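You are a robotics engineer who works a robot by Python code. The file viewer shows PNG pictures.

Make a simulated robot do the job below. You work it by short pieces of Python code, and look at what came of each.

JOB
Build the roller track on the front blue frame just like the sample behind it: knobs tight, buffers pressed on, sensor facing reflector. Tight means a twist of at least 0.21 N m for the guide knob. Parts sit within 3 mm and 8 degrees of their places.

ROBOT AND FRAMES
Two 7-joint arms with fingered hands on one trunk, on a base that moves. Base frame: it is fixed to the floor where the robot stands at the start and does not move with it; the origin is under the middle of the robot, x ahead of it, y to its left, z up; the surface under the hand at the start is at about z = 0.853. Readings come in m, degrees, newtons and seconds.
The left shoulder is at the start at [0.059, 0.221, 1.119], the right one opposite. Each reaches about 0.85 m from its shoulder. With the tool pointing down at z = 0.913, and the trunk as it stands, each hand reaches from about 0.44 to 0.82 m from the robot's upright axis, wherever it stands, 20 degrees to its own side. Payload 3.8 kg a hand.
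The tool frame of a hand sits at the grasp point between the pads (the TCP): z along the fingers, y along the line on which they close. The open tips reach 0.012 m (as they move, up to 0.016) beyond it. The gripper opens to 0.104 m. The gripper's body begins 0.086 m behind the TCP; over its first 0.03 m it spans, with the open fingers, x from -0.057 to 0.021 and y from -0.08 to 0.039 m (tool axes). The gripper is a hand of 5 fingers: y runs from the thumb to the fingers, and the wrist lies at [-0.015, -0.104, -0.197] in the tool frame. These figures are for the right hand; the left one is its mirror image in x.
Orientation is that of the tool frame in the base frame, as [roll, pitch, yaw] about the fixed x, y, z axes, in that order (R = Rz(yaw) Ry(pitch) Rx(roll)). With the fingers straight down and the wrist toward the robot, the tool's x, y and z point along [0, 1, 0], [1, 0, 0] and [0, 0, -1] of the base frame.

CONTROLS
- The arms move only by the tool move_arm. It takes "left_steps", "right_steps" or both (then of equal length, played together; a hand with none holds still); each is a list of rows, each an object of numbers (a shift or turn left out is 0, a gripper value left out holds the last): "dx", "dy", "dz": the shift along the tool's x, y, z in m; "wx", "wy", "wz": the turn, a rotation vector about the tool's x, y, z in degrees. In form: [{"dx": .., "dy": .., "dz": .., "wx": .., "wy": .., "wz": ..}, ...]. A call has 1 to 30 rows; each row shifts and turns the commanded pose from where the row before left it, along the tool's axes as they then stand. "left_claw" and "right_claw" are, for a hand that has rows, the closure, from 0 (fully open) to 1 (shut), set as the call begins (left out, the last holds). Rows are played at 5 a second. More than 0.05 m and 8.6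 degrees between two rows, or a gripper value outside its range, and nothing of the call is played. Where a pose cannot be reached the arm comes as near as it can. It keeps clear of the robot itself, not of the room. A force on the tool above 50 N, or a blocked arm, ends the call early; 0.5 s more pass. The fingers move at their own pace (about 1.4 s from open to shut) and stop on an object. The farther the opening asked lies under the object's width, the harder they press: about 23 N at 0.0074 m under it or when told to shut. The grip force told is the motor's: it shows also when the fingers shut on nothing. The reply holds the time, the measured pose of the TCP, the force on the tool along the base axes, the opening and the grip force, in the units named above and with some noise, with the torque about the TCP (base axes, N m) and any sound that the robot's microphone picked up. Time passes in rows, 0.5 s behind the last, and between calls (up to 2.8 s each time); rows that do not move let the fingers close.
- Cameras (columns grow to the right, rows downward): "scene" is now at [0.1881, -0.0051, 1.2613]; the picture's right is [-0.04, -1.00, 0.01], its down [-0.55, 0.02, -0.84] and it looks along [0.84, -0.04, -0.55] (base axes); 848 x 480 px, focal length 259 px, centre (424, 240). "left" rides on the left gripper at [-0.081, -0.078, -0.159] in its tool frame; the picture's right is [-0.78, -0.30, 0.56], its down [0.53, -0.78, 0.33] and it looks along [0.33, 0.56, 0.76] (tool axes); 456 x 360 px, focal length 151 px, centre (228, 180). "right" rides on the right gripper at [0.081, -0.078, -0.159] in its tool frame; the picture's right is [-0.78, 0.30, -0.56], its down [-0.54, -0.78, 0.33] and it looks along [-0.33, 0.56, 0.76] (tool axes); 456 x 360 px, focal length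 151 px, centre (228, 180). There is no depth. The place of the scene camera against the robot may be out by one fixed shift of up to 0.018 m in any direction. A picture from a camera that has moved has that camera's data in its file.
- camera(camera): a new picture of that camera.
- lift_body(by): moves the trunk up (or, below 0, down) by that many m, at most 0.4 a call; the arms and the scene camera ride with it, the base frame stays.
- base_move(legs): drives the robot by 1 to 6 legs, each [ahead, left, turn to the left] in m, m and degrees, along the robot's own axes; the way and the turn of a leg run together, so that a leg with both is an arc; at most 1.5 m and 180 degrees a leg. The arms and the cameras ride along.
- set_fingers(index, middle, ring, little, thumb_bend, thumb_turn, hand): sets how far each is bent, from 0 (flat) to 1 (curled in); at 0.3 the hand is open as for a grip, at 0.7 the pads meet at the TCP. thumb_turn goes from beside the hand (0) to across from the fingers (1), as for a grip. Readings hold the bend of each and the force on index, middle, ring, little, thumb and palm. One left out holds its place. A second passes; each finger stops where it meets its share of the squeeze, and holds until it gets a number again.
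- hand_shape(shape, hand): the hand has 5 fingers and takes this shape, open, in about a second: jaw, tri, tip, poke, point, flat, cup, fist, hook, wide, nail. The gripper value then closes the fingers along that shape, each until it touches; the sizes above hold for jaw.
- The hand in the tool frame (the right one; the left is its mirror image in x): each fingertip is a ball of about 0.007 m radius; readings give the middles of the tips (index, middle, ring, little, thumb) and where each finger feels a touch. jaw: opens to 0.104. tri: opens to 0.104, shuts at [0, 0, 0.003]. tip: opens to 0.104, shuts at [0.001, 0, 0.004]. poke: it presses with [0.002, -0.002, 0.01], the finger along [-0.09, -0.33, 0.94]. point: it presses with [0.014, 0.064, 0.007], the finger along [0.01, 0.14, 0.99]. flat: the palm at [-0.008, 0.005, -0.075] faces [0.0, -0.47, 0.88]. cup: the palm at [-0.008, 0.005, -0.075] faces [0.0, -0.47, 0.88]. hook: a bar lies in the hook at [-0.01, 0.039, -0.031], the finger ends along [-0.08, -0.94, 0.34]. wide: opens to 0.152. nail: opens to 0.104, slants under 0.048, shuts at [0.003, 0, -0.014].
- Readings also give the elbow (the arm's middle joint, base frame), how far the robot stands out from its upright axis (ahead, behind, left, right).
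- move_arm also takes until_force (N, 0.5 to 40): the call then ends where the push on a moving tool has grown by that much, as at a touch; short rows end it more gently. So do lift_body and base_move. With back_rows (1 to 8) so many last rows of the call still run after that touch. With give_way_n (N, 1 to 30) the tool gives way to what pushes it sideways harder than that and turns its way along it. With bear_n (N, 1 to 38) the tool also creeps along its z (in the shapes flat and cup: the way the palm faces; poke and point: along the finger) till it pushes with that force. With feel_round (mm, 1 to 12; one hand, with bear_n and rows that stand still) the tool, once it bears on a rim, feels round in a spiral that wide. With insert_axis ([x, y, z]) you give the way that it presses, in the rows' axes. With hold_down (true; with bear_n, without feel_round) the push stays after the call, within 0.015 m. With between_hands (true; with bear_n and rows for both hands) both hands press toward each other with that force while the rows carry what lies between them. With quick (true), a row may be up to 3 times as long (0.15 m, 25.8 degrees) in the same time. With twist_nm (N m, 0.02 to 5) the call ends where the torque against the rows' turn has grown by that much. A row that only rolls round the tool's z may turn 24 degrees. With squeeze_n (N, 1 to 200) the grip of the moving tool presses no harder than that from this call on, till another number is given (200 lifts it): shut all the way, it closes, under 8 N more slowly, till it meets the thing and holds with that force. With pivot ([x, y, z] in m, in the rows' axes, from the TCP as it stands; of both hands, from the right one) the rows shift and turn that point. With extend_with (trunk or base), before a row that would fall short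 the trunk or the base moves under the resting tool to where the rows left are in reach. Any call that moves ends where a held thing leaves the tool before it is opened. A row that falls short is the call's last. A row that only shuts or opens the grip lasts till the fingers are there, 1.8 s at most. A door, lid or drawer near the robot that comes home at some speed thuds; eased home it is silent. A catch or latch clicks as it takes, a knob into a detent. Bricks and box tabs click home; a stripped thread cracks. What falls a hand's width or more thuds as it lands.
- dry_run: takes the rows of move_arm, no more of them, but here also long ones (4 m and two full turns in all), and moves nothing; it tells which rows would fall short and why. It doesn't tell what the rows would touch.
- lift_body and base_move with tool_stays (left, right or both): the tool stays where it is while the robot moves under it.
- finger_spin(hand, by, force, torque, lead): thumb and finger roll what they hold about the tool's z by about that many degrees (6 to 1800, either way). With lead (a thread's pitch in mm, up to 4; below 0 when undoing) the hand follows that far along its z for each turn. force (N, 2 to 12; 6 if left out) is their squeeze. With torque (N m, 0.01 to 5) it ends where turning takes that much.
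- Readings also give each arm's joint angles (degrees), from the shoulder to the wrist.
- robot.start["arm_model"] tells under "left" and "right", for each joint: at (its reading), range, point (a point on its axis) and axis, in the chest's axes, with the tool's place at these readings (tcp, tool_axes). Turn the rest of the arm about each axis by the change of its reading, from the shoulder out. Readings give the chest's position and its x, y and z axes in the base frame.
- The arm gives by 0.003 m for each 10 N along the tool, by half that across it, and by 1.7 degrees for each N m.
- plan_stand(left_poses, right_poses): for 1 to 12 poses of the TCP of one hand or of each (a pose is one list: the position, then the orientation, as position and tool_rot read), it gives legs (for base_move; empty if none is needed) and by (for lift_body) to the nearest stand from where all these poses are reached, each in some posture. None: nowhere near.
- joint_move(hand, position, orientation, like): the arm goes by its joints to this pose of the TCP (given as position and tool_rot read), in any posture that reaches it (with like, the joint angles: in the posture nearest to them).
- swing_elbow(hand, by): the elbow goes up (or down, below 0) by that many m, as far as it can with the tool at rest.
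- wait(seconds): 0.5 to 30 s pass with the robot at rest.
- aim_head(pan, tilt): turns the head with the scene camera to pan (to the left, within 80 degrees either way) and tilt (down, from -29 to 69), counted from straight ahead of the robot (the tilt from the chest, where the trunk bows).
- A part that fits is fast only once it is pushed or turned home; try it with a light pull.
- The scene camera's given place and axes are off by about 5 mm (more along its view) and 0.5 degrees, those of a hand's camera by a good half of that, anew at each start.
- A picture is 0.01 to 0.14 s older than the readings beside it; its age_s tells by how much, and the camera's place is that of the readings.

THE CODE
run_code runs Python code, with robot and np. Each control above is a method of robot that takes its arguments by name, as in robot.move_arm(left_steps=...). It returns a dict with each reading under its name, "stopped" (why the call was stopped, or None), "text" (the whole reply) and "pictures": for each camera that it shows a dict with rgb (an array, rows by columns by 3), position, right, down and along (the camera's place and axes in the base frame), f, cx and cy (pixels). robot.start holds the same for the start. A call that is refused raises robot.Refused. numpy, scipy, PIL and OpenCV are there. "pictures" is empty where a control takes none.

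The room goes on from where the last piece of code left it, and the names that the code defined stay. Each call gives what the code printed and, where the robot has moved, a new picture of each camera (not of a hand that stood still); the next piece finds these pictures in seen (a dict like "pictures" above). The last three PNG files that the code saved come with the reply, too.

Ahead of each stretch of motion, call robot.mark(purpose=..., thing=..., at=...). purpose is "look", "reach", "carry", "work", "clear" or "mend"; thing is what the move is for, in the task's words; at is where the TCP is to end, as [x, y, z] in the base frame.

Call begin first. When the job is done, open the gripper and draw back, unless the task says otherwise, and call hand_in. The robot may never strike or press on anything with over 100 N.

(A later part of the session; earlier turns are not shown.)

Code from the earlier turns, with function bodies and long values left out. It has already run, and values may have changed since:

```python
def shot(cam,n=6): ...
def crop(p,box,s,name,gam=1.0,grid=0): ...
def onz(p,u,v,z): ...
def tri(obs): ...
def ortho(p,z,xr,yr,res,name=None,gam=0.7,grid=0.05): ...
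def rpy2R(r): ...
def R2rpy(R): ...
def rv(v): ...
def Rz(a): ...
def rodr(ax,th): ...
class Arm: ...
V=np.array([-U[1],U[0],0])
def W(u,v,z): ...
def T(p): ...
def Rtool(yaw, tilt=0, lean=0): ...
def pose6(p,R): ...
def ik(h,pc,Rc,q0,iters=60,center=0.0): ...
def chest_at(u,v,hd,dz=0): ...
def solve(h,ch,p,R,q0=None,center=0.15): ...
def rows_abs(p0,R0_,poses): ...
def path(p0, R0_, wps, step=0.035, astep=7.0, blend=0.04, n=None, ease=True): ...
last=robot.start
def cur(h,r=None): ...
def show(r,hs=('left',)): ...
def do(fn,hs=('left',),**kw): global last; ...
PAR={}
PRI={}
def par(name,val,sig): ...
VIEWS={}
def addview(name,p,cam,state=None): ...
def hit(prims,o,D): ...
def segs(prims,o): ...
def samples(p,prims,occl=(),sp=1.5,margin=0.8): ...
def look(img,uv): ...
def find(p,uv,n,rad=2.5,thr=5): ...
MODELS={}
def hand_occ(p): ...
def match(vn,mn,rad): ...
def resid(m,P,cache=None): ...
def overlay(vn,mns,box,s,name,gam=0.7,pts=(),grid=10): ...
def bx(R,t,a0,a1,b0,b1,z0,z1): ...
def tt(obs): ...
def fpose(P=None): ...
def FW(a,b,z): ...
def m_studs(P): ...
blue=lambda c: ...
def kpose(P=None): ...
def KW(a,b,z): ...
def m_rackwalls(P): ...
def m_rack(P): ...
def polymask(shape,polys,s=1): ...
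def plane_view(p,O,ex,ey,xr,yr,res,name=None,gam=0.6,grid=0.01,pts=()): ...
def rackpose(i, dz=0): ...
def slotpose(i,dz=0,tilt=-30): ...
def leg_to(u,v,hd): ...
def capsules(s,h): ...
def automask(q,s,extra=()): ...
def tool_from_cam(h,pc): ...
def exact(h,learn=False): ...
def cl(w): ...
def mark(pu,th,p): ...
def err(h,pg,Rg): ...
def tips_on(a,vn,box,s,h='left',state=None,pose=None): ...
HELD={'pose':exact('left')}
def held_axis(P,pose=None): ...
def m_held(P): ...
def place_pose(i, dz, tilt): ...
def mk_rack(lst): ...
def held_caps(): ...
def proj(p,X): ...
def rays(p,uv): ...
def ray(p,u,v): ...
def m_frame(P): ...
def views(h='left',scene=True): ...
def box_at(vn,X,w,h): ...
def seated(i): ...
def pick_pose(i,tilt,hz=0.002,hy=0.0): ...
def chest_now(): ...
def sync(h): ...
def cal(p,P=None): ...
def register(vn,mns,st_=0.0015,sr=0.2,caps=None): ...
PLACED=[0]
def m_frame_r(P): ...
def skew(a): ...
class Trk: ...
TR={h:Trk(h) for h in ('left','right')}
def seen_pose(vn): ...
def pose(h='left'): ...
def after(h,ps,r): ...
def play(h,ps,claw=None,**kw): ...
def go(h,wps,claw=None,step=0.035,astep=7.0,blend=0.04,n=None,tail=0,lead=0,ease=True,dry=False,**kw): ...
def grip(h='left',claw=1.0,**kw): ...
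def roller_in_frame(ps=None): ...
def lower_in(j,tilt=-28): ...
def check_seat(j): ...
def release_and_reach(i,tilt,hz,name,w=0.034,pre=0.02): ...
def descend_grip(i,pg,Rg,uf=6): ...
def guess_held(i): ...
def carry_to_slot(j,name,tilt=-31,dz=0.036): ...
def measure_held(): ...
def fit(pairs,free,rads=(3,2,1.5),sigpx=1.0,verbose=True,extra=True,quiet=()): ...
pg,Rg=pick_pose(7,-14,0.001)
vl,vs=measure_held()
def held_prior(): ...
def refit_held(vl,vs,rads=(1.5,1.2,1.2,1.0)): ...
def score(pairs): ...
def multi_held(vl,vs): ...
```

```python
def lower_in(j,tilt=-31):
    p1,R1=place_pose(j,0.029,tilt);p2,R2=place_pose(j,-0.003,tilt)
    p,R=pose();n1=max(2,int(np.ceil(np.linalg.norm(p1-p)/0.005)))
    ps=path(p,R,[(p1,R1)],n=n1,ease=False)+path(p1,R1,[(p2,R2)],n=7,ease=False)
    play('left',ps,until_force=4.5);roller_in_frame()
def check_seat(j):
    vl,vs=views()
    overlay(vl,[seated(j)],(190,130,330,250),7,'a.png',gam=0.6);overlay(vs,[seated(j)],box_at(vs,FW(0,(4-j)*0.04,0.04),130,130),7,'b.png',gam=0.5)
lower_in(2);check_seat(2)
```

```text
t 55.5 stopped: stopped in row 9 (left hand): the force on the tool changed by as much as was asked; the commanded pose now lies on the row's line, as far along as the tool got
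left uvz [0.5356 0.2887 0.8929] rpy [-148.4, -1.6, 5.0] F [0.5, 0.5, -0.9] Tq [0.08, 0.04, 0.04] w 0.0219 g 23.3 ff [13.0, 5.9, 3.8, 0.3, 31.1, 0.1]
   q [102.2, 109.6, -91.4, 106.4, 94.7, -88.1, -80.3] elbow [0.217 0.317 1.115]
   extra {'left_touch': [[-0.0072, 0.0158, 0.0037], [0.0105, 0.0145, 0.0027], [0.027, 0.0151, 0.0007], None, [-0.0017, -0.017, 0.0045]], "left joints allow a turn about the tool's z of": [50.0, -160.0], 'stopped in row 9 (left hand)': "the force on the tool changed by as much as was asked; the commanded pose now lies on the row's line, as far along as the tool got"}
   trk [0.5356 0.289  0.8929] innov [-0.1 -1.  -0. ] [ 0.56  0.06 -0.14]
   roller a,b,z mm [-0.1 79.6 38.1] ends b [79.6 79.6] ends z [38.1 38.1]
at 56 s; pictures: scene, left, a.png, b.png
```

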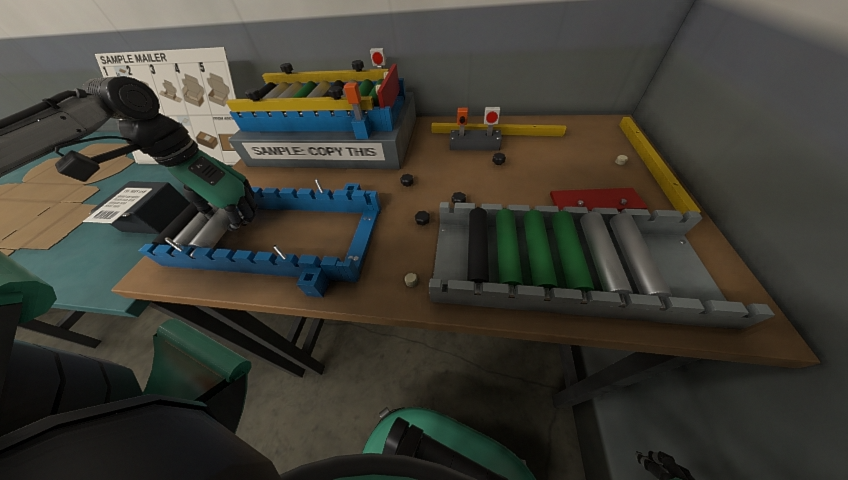

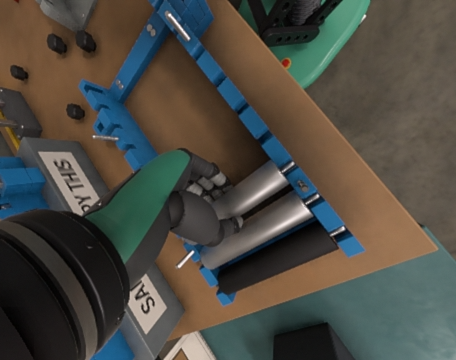

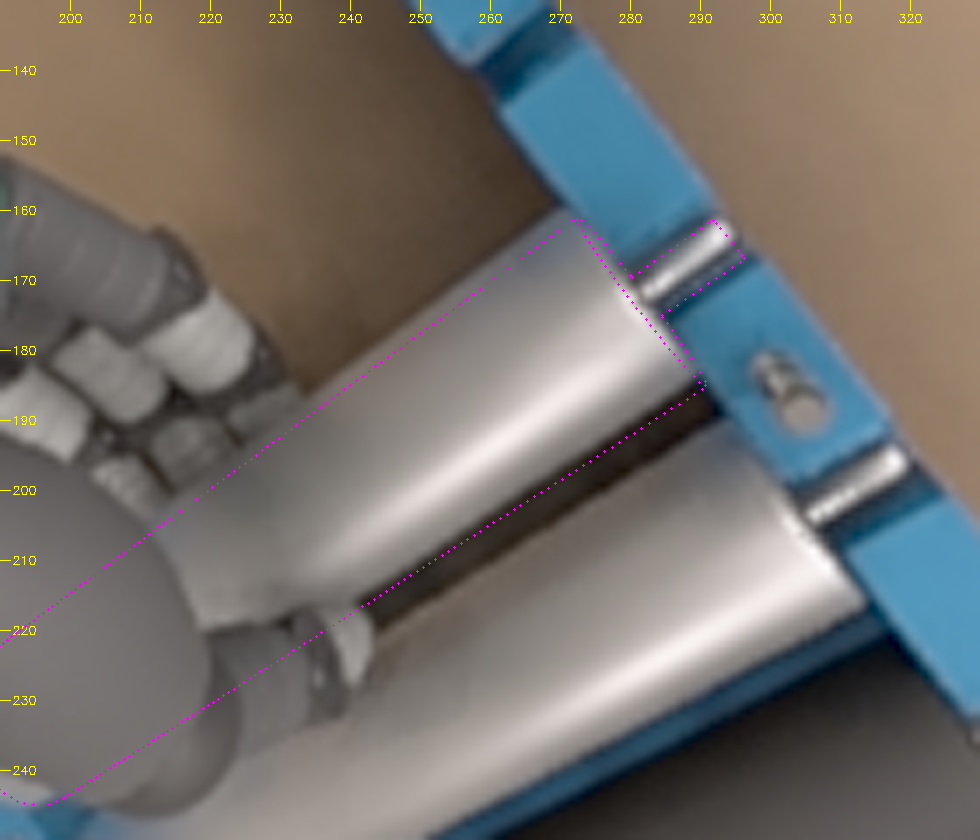

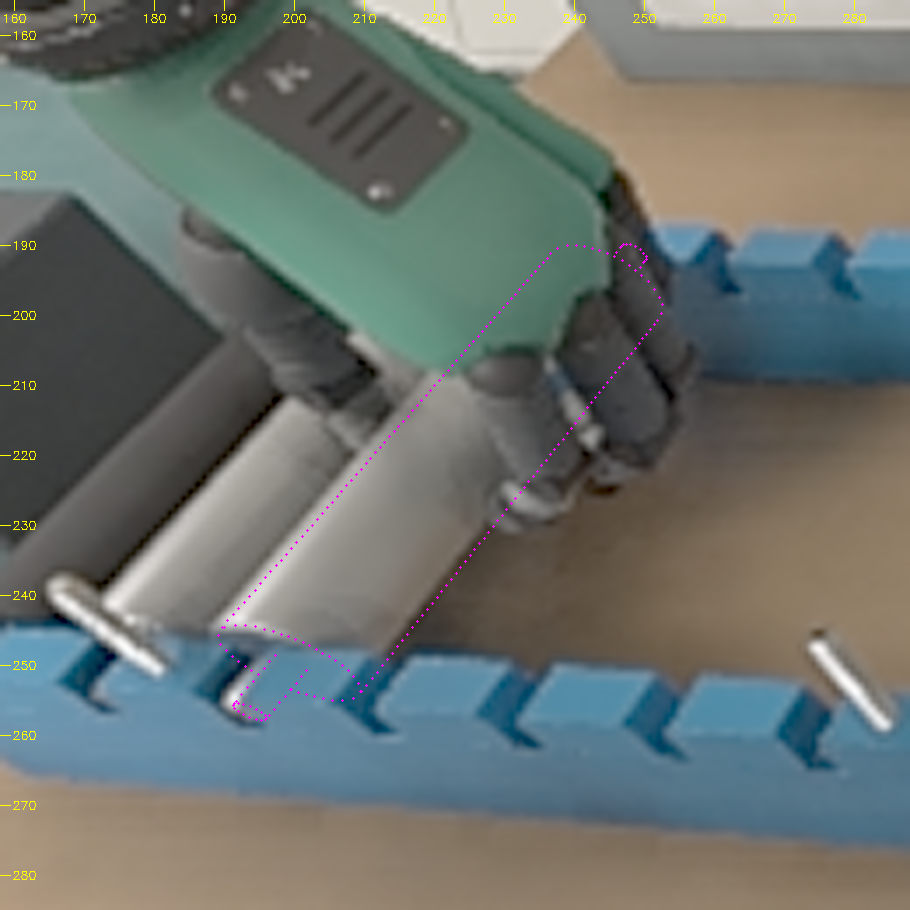

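```python
def release_and_reach(i,tilt,hz,name,w=0.034,pre=0.02):
    p,R=pose();pg,Rg=pick_pose(i,tilt,hz)
    p1=p+R[:,1]*0.0025-R[:,2]*0.001
    wps=[(p1-R[:,2]*0.03,R),(p1-R[:,2]*0.03+[0,0,0.04]-V*0.04,R),(pg+[0,0,0.075],Rg),(pg-Rg[:,2]*pre,Rg)]
    ps=[(p1,R),(p1-R[:,2]*0.003,R)]+path(p1-R[:,2]*0.003,R,wps,step=0.045,blend=0.04)
    mark('reach',name,pg)
    play('left',ps,cl(w))
    return pg,Rg
def look_rack(lst):
    vl,vs=views();MODELS['rackN']=(mk_rack(lst),None)
    register(vl,['rackN']);print('seen-trk',(T(seen_pose(vl)[0]-pose()[0])*1000).round(1));TR['left'].upd(*seen_pose(vl),0.0006,0.1)
    overlay(vl,['rackN'],(170,130,330,260),7,'a.png',gam=0.6);return vl,vs
PLACED.append(2)
pg,Rg=release_and_reach(2,5.5,0.002,'green roller',w=0.032)
vl,vs=look_rack([1,2,3,4,5,6])
overlay(vs,[seated(0),seated(1),seated(2)],(130,170,290,285),8,'b.png',gam=0.5);
```

```text
t 59.5 stopped: None
left uvz [ 0.5144 -0.2544  0.9148] rpy [174.6, 0.2, 8.2] F [0.8, 0.4, -0.2] Tq [0.0, 0.03, -0.03] w 0.0322 g 0.0 ff [0.1, 0.0, 0.1, 0.1, 0.0, 0.0]
   q [97.4, 55.7, -89.7, 121.0, 95.6, -47.3, -11.6] elbow [0.451 0.19  1.106]
   extra {"left joints allow a turn about the tool's z of": [170.0, -160.0]}
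   trk [ 0.5152 -0.2531  0.9135] innov [-1.  -1.9 -0.3] [ 0.1   0.2  -0.08]
L14/rackN n1220 0.24;
vL14_tx 0.0002(0.0003), vL14_rx -0.0807(0.0537), vL14_ty -0.0005(0.0002), vL14_ry -0.0209(0.0932), vL14_tz 0.0014(0.0002), vL14_rz 0.0595(0.0320)
seen-trk [ 0.3 -1.   0.2]
at 60 s; pictures: scene, left, a.png, b.png
```

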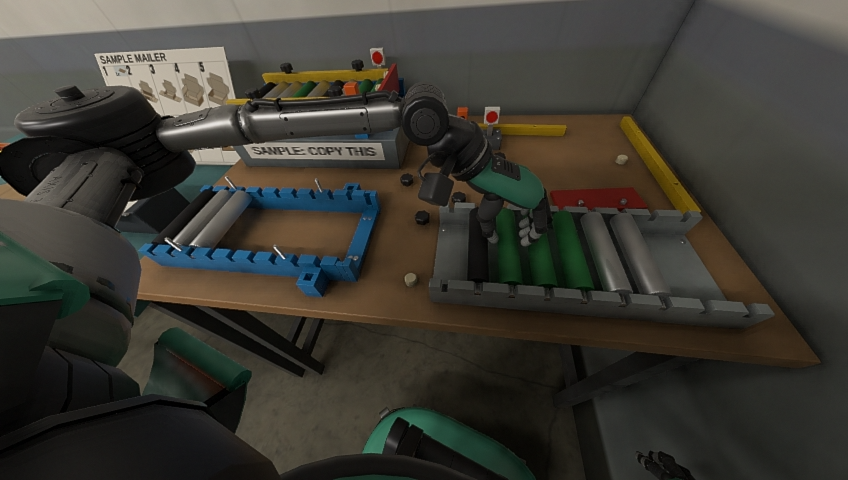

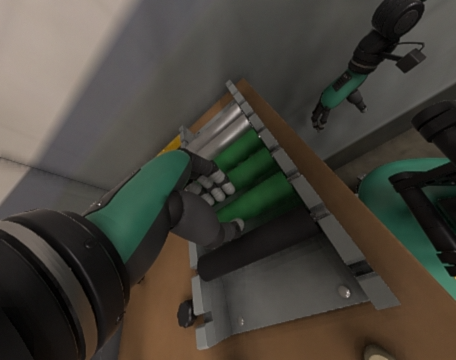

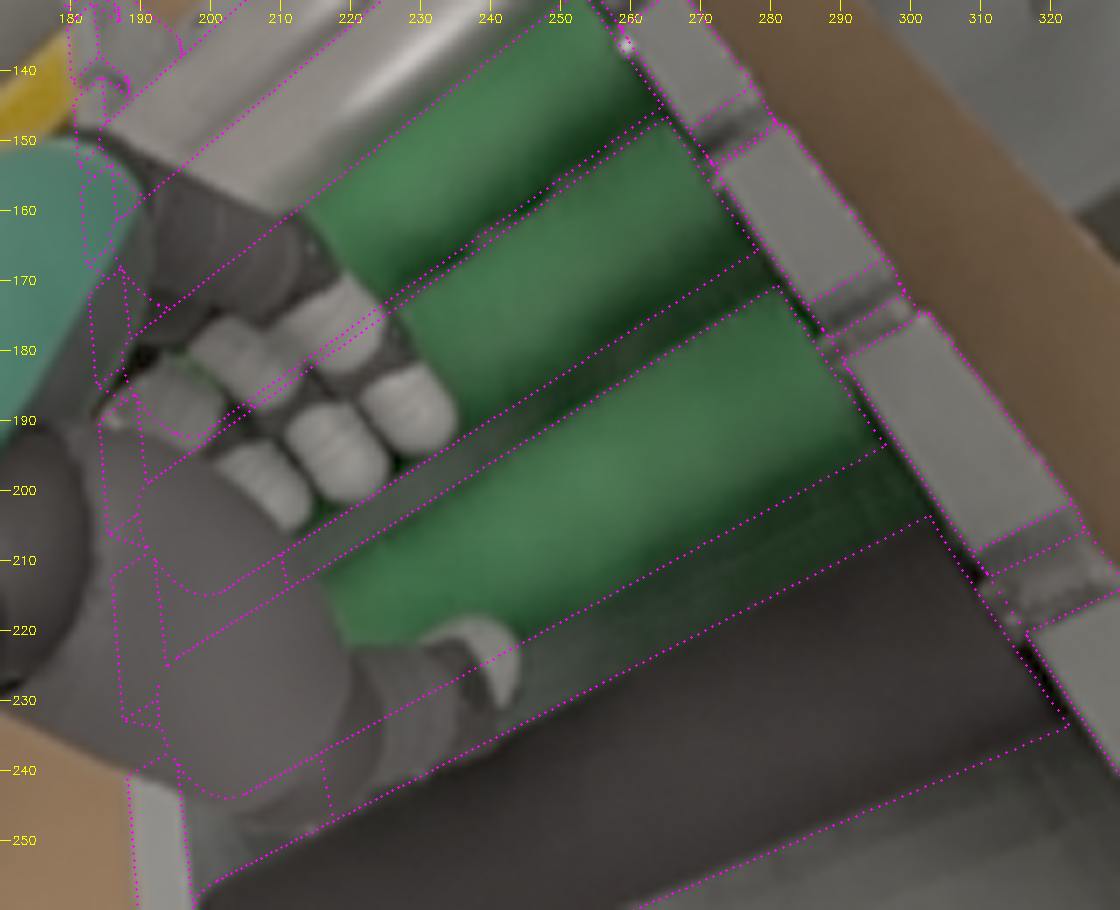

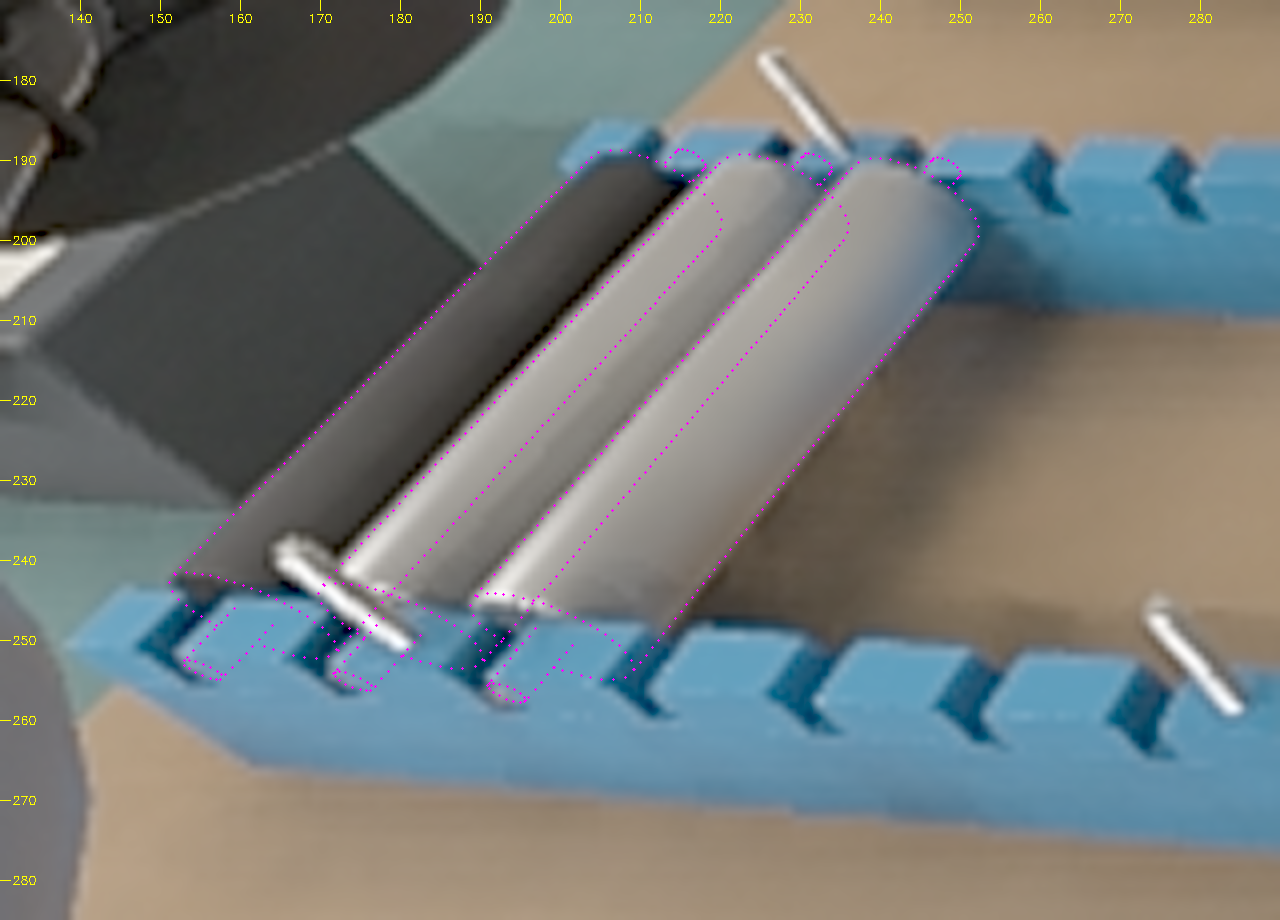

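```python
pg,Rg=pick_pose(2,5.5,0.001)
descend_grip(2,pg,Rg,uf=14)
vl,vs=views();register(vl,['rackN']);p,R=seen_pose(vl);print('seen centre in tool',R.T@(rackpose(2)[0]-p))
```

```text
t 61.1 stopped: None
left uvz [ 0.5144 -0.2541  0.8978] rpy [174.2, -0.4, 8.2] F [-0.6, -0.7, 8.1] Tq [0.02, -0.01, -0.01] w 0.0314 g 0.0 ff [0.0, 5.1, 0.0, 0.1, 7.5, 0.0]
   q [96.5, 55.7, -91.9, 121.0, 93.4, -44.5, -11.9] elbow [0.447 0.19  1.105]
   extra {'left_touch': [None, [0.0108, 0.0395, -0.0001], None, None, [0.0, -0.0279, -0.0011]], "left joints allow a turn about the tool's z of": [170.0, -160.0]}
   trk [ 0.5159 -0.2541  0.8932] innov [-1.2 -0.8  5.1] [-0.3  -0.4  -0.08]
t 61.8 stopped: None
left uvz [ 0.5143 -0.2538  0.8974] rpy [174.2, -0.5, 8.2] F [-0.7, 1.6, 8.8] Tq [-0.13, -0.1, -0.06] w 0.0292 g 22.7 ff [2.7, 8.7, 2.1, 0.1, 7.8, 0.0]
   q [96.5, 55.8, -92.0, 121.0, 93.3, -44.5, -11.8] elbow [0.447 0.19  1.105]
   extra {'left_mean force': [-0.3, 0.26, 8.97], 'left_touch': [[-0.0065, 0.0157, 0.0045], [0.0112, 0.0396, 0.0004], [0.0266, 0.0151, 0.0015], None, [0.0004, -0.0152, 0.0023]], 'right_mean force': [-0.17, -0.11, 0.08], "left joints allow a turn about the tool's z of": [170.0, -160.0]}
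   trk [ 0.5158 -0.2542  0.8933] innov [-1.2 -0.5  4.5] [-0.27 -0.48 -0.08]
   tips [[-0.0055, 0.0214, 0.0031], [0.0111, 0.0209, 0.003], [0.0267, 0.0196, 0.0019], [0.043, 0.0191, -0.0115], [0.0, -0.0201, 0.003]]
   centre in tool [ 0.0001 -0.0001  0.0015]
L15/rackN n1173 0.26;
vL15_tx -0.0004(0.0002), vL15_rx -0.1722(0.0503), vL15_ty -0.0004(0.0002), vL15_ry 0.0643(0.0895), vL15_tz -0.0001(0.0002), vL15_rz 0.0195(0.0302)
seen centre in tool [ 0.0004 -0.0008  0.0057]
at 62 s; pictures: scene, left
```

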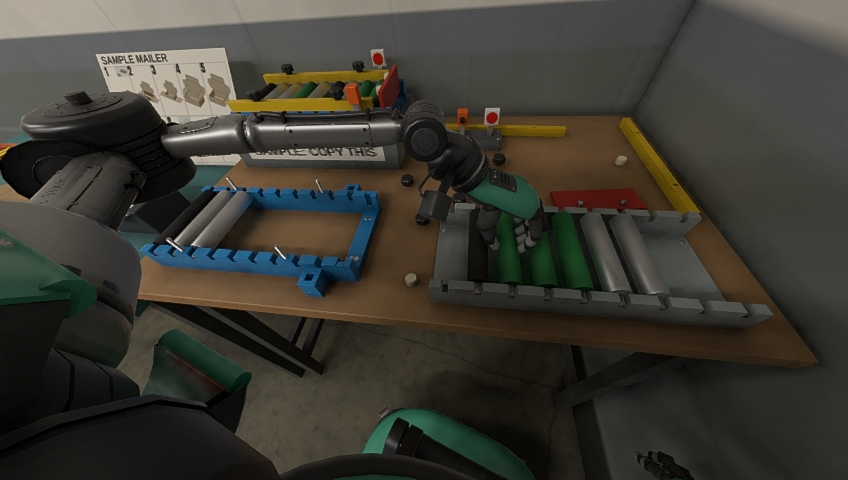

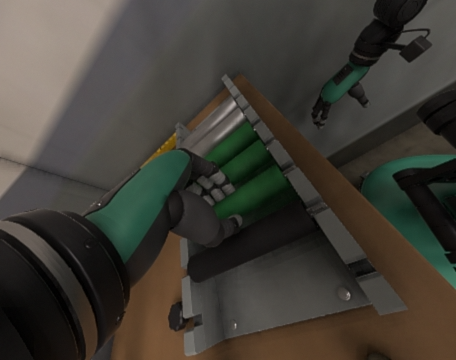

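```python
for k,v,s in [('h_x',0.0004,0.002),('h_y',0.0,0.002),('h_z',0.0065,0.003),('h_yaw',-1.8,2),('h_pit',-3,2)]: par(k,float(v),s)
def measure_held():
    vl,vs=views()
    register(vl,['frameR'],caps=held_caps());register(vs,['frameR'],caps=held_caps())
    TR['left'].upd(*seen_pose(vl),0.0005,0.1);HELD['pose']=pose()
    t=last['left_touch'];hy=(np.mean([t[0][1],t[1][1]])+t[4][1])/2;par('h_y',float(hy),0.001)
    # scene mask: the hand only
    m=VIEWS[vs]['mask'].copy();q=VIEWS[vs];st_=last
    global capsules
    oc=capsules;capsules=lambda s,h:oc(s,h)[4:] if h=='left' else [];automask(q,last);capsules=oc
    refit_held(vl,vs,(3,2,1.5,1.2))
    return vl,vs
carry_to_slot(3,'green roller',tilt=-31);vl,vs=measure_held()
```

```text
t 66.1 stopped: None
left uvz [0.5364 0.2479 0.9335] rpy [-148.9, -1.6, 5.3] F [0.4, -0.7, -1.5] Tq [-0.01, 0.02, 0.01] w 0.0231 g 23.2 ff [10.5, 5.9, 2.4, 0.0, 16.9, 0.1]
   q [103.5, 107.5, -85.6, 111.3, 96.9, -94.0, -72.5] elbow [0.227 0.318 1.115]
   extra {'left_touch': [[-0.0062, 0.0163, 0.0047], [0.0108, 0.0156, 0.0054], [0.0268, 0.0135, 0.0018], None, [0.0007, -0.0127, 0.0036]], "left joints allow a turn about the tool's z of": [40.0, -90.0]}
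   trk [0.5356 0.2476 0.9337] innov [ 0.5  1.1 -0.9] [0.06 0.04 0.13]
L16/frameR n1047 0.20;
vL16_tx 0.0002(0.0003), vL16_rx 0.0827(0.0623), vL16_ty -0.0003(0.0003), vL16_ry -0.0554(0.0863), vL16_tz -0.0004(0.0002), vL16_rz 0.0394(0.0280)
S16/frameR n1123 0.21;
vS16_tx -0.0003(0.0006), vS16_rx -0.0482(0.0725), vS16_ty 0.0000(0.0005), vS16_ry -0.0339(0.0732), vS16_tz 0.0002(0.0008), vS16_rz -0.0221(0.0480)
L16/held n74 0.24; S16/held n100 0.43;
h_x 0.0006(0.0003), h_y -0.0004(0.0003), h_z 0.0100(0.0007), h_yaw -1.4718(0.3942), h_pit 0.1728(0.7796)
   roller a,b,z mm [ 0.6 43.1 71.6] ends b [45.8 40.4] ends z [67.9 75.3]
at 66 s; pictures: scene, left, a.png, b.png
```

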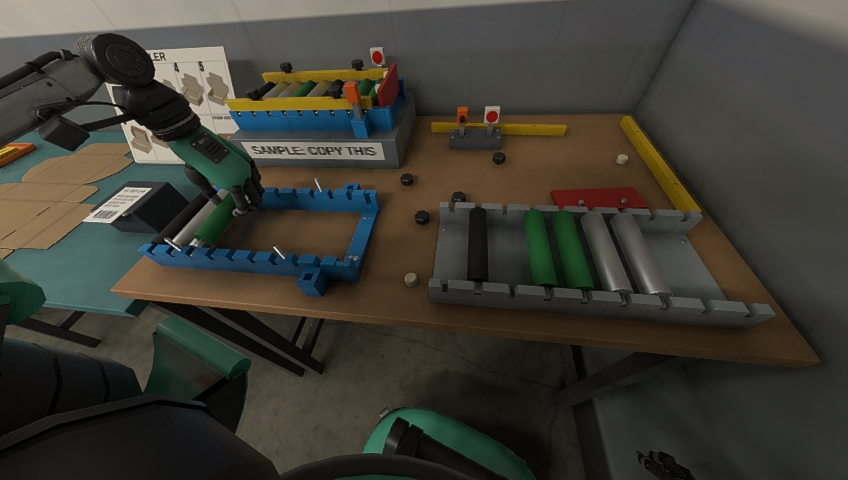

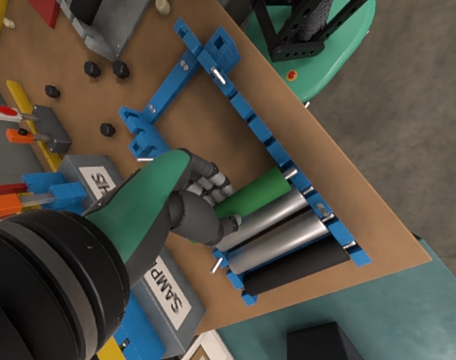

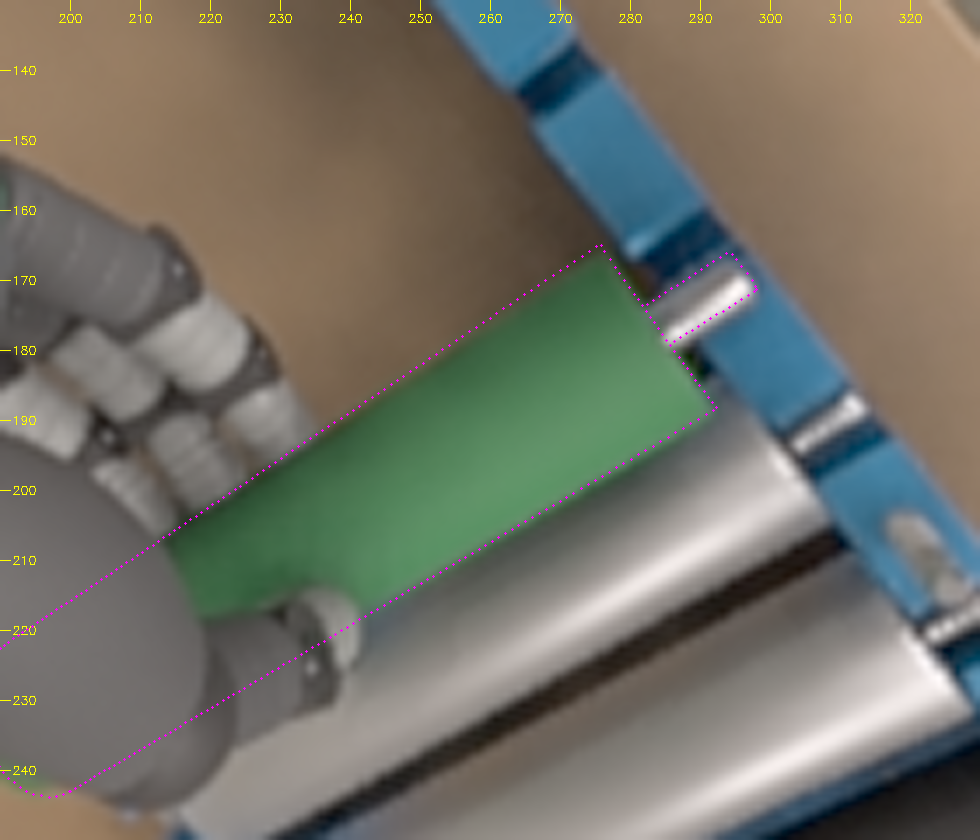

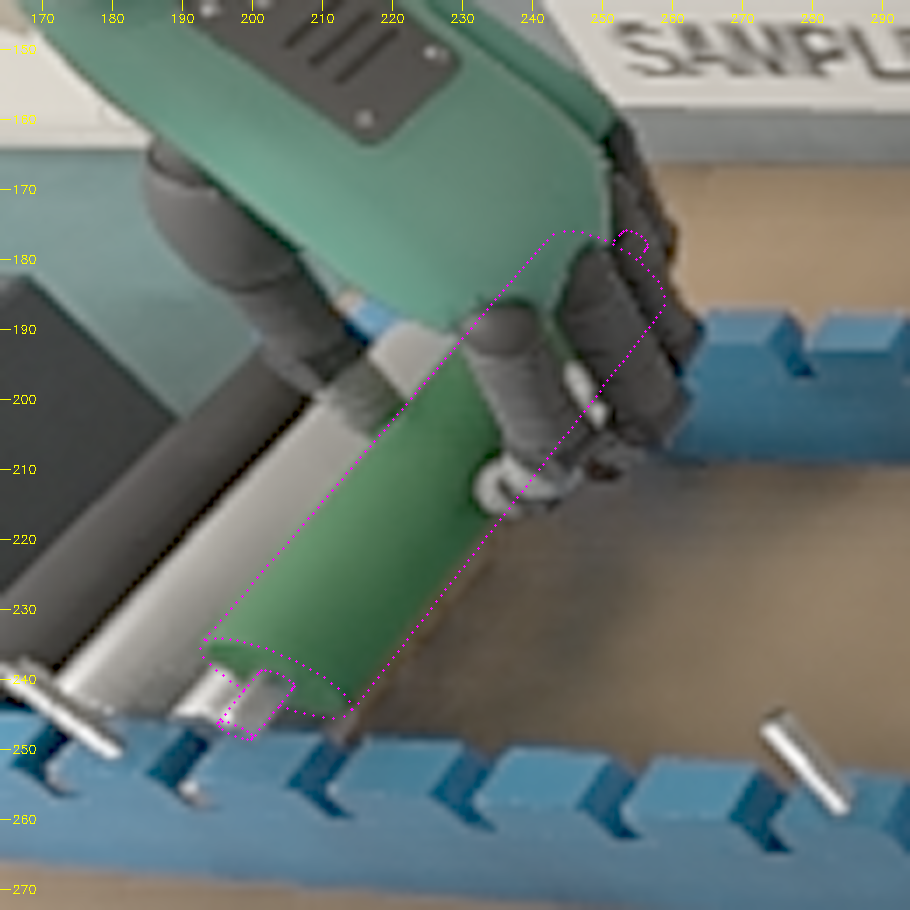

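```python
PAR['h_z']+=0.0007
def lower_in(j,tilt=-31):
    p1,R1=place_pose(j,0.029,tilt);p2,R2=place_pose(j,-0.0015,tilt)
    p,R=pose();n1=max(2,int(np.ceil(np.linalg.norm(p1-p)/0.005)))
    ps=path(p,R,[(p1,R1)],n=n1,ease=False)+path(p1,R1,[(p2,R2)],n=7,ease=False)
    play('left',ps,until_force=4.5);roller_in_frame()
lower_in(3);check_seat(3)
```

```text
t 68.3 stopped: None
left uvz [0.5349 0.2444 0.9023] rpy [-148.6, 0.6, 7.2] F [1.3, 0.0, -2.3] Tq [0.0, 0.0, 0.02] w 0.023 g 23.2 ff [11.1, 6.0, 1.6, 0.0, 16.7, 0.1]
   q [100.3, 106.2, -88.5, 110.5, 96.1, -90.1, -70.4] elbow [0.233 0.313 1.116]
   extra {'left_touch': [[-0.006, 0.0157, 0.0051], [0.0112, 0.0163, 0.0051], [0.0276, 0.0147, 0.0037], None, [0.0004, -0.0122, 0.0033]], "left joints allow a turn about the tool's z of": [50.0, -150.0]}
   trk [0.5355 0.2445 0.9005] innov [-0.7  0.2  1.3] [ 0.41 -0.31  0.11]
   roller a,b,z mm [-0.1 40.1 38.1] ends b [40.  40.1] ends z [38.  38.2]
at 68 s; pictures: scene, left, a.png, b.png
```

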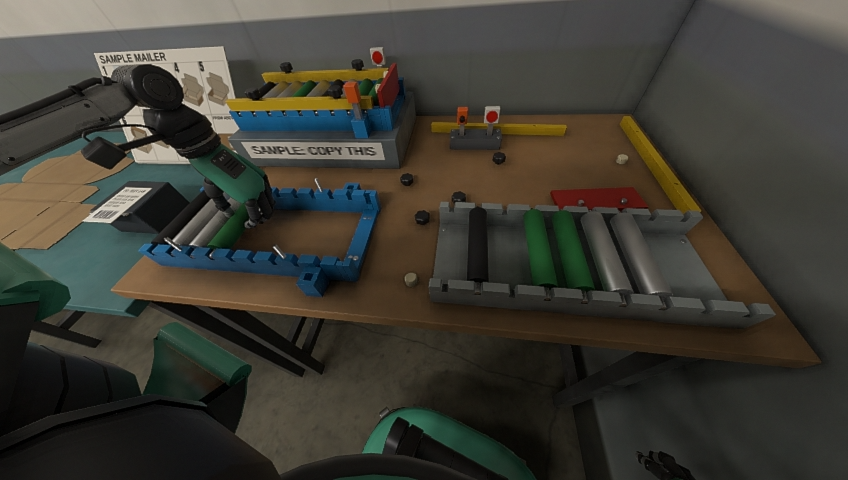

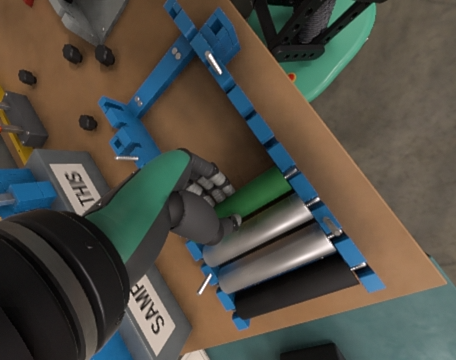

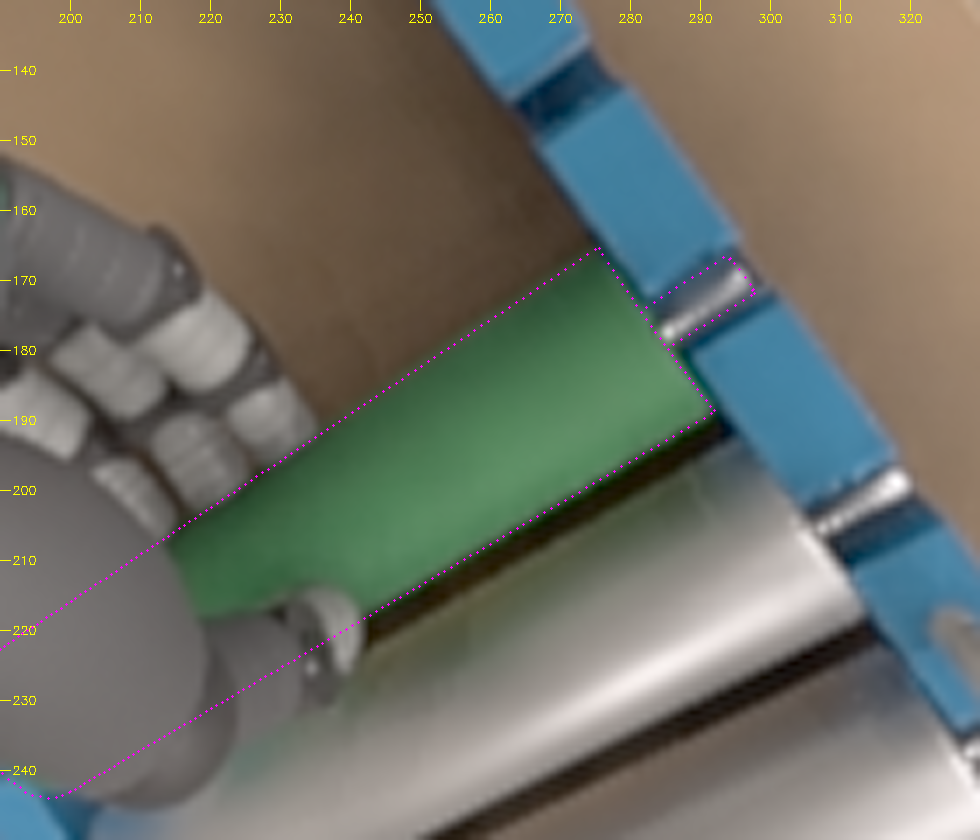

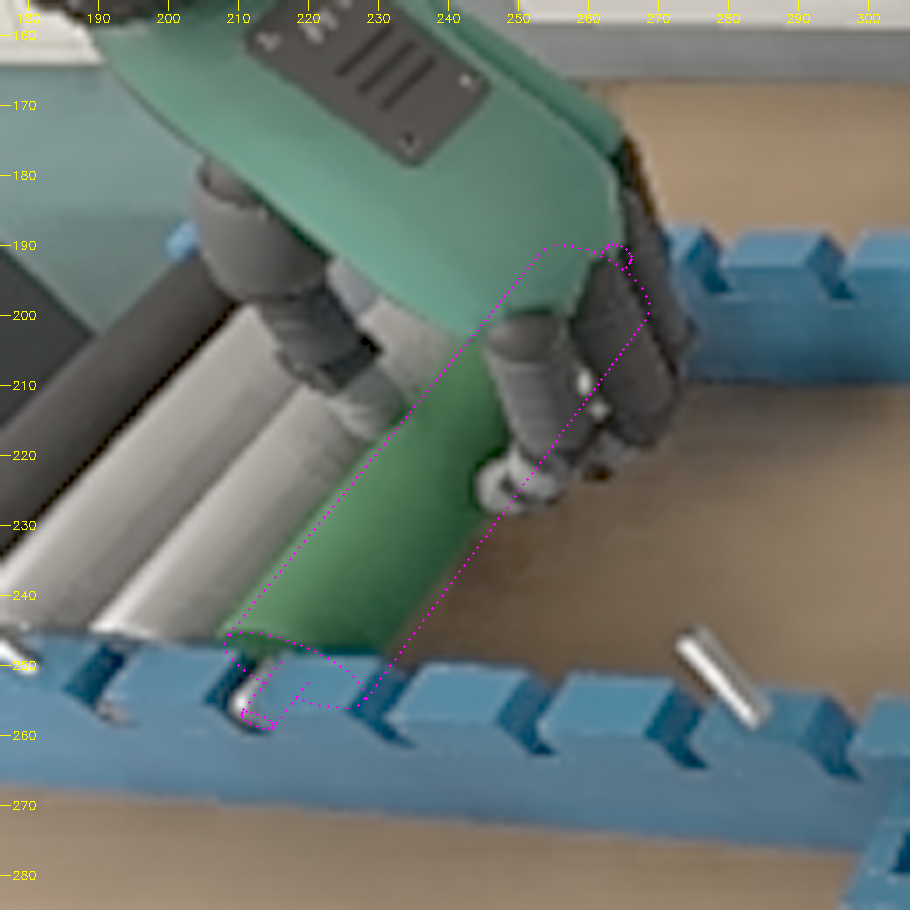

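```python
def guess_held(i):
    p,R=pose();c=R.T@(rackpose(i)[0]-p);t=last['left_touch'];hy=(np.mean([t[0][1],t[1][1]])+t[4][1])/2
    for k,v,s in [('h_x',c[0],0.002),('h_y',hy-0.0007,0.002),('h_z',c[2]+0.0015,0.002),('h_yaw',-1.8,2),('h_pit',-2.5,2)]: par(k,float(v),s)
def cycle(i,j,name,tilt,hz,inrack):
    pg,Rg=release_and_reach(i,tilt,hz,name)
    look_rack(inrack)
    descend_grip(i,pg,Rg)
    t=last['left_touch'];assert t[0] and t[1] and t[4] and last['left_grip_width']>0.02
    guess_held(i);carry_to_slot(j,name,tilt=-33);return measure_held()
PLACED.append(3)
vl,vs=cycle(6,4,'steel roller',-14,0.0015,[1,3,4,5,6])
```

```text
t 73.0 stopped: None
left uvz [ 0.5164 -0.4537  0.9168] rpy [-166.0, 0.0, 8.1] F [0.6, -0.3, -0.1] Tq [-0.04, 0.03, -0.02] w 0.0338 g 0.1 ff [0.0, 0.0, 0.1, 0.0, 0.0, 0.0]
   q [101.9, 2.3, -89.0, 73.4, 92.4, -68.5, -2.8] elbow [ 0.482 -0.072  1.126]
   extra {"left joints allow a turn about the tool's z of": [50.0, -100.0]}
   trk [ 0.5173 -0.4522  0.915 ] innov [-1.  -2.3  3.5] [ 0.   -0.   -0.18]
L18/rackN n1350 0.23;
vL18_tx 0.0002(0.0003), vL18_rx -0.2403(0.1012), vL18_ty 0.0009(0.0004), vL18_ry 0.0190(0.0799), vL18_tz 0.0001(0.0002), vL18_rz -0.0187(0.0310)
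seen-trk [ 0.4 -0.5  0.9]
t 74.5 stopped: None
left uvz [ 0.5186 -0.4458  0.8941] rpy [-166.1, -0.1, 8.2] F [0.2, -0.9, 1.4] Tq [0.02, -0.02, -0.01] w 0.0328 g 0.0 ff [0.3, 0.1, 0.2, 0.1, 1.2, 0.0]
   q [99.7, 4.0, -90.1, 75.4, 90.5, -66.6, -2.5] elbow [ 0.486 -0.067  1.112]
   extra {'left_touch': [None, None, None, None, [-0.0039, -0.0324, 0.0062]], "left joints allow a turn about the tool's z of": [50.0, -110.0]}
   trk [ 0.5182 -0.4461  0.8934] innov [1.2 0.2 0.1] [-0.1  -0.1  -0.08]
t 75.6 stopped: None
left uvz [ 0.5191 -0.4456  0.8927] rpy [-166.1, 0.0, 8.2] F [0.2, -1.7, 0.2] Tq [-0.04, 0.04, -0.12] w 0.0245 g 23.1 ff [12.5, 7.5, 2.7, 0.3, 21.0, 0.1]
   q [99.7, 4.0, -90.1, 75.4, 90.6, -66.6, -2.7] elbow [ 0.486 -0.067  1.112]
   extra {'left_mean force': [0.18, -1.78, -0.01], 'left_touch': [[-0.0042, 0.0175, 0.0038], [0.0114, 0.0165, 0.0044], [0.0275, 0.0169, 0.001], None, [-0.0001, -0.0135, 0.0035]], 'right_mean force': [0.14, -0.11, -0.19], "left joints allow a turn about the tool's z of": [50.0, -110.0]}
   trk [ 0.5183 -0.4459  0.8932] innov [ 0.6  0.8 -0.7] [-0.08  0.01 -0.08]
   tips [[-0.0047, 0.0211, 0.0041], [0.0113, 0.0221, 0.0037], [0.0284, 0.0223, 0.0003], [0.0433, 0.0186, -0.0121], [0.0003, -0.0186, 0.003]]
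   centre in tool [-0.0004  0.0002  0.0013]
t 80.3 stopped: None
left uvz [0.5353 0.2117 0.9333] rpy [-146.7, -1.1, 5.2] F [-0.4, -1.0, -1.0] Tq [-0.02, -0.03, -0.01] w 0.0236 g 22.9 ff [11.7, 7.7, 3.3, 0.0, 21.4, 0.0]
   q [103.6, 104.4, -86.0, 116.2, 95.3, -94.3, -64.7] elbow [0.241 0.313 1.114]
   extra {'left_touch': [[-0.0059, 0.0173, 0.0047], [0.0109, 0.0166, 0.004], [0.0271, 0.0166, 0.0013], None, [0.0005, -0.0152, 0.0031]], "left joints allow a turn about the tool's z of": [40.0, -70.0]}
   trk [0.5363 0.2109 0.9326] innov [-1.   2.4  1.3] [ 0.27  0.   -0.18]
L19/frameR n947 0.23;
vL19_tx -0.0004(0.0003), vL19_rx 0.1067(0.0631), vL19_ty -0.0011(0.0004), vL19_ry 0.1045(0.0923), vL19_tz -0.0008(0.0002), vL19_rz 0.2216(0.0279)
S19/frameR n1079 0.21;
vS19_tx -0.0002(0.0006), vS19_rx -0.0348(0.0692), vS19_ty -0.0000(0.0005), vS19_ry -0.0442(0.0746), vS19_tz 0.0000(0.0008), vS19_rz -0.0265(0.0470)
L19/held n113 0.16; S19/held n100 0.34;
h_x -0.0009(0.0002), h_y -0.0007(0.0003), h_z 0.0014(0.0007), h_yaw -1.2029(0.3545), h_pit -1.6849(0.6904)
   roller a,b,z mm [-1.5  2.5 77.9] ends b [3.8 1.2] ends z [77.4 78.4]
at 80 s; pictures: scene, left, a.png, b.png
```

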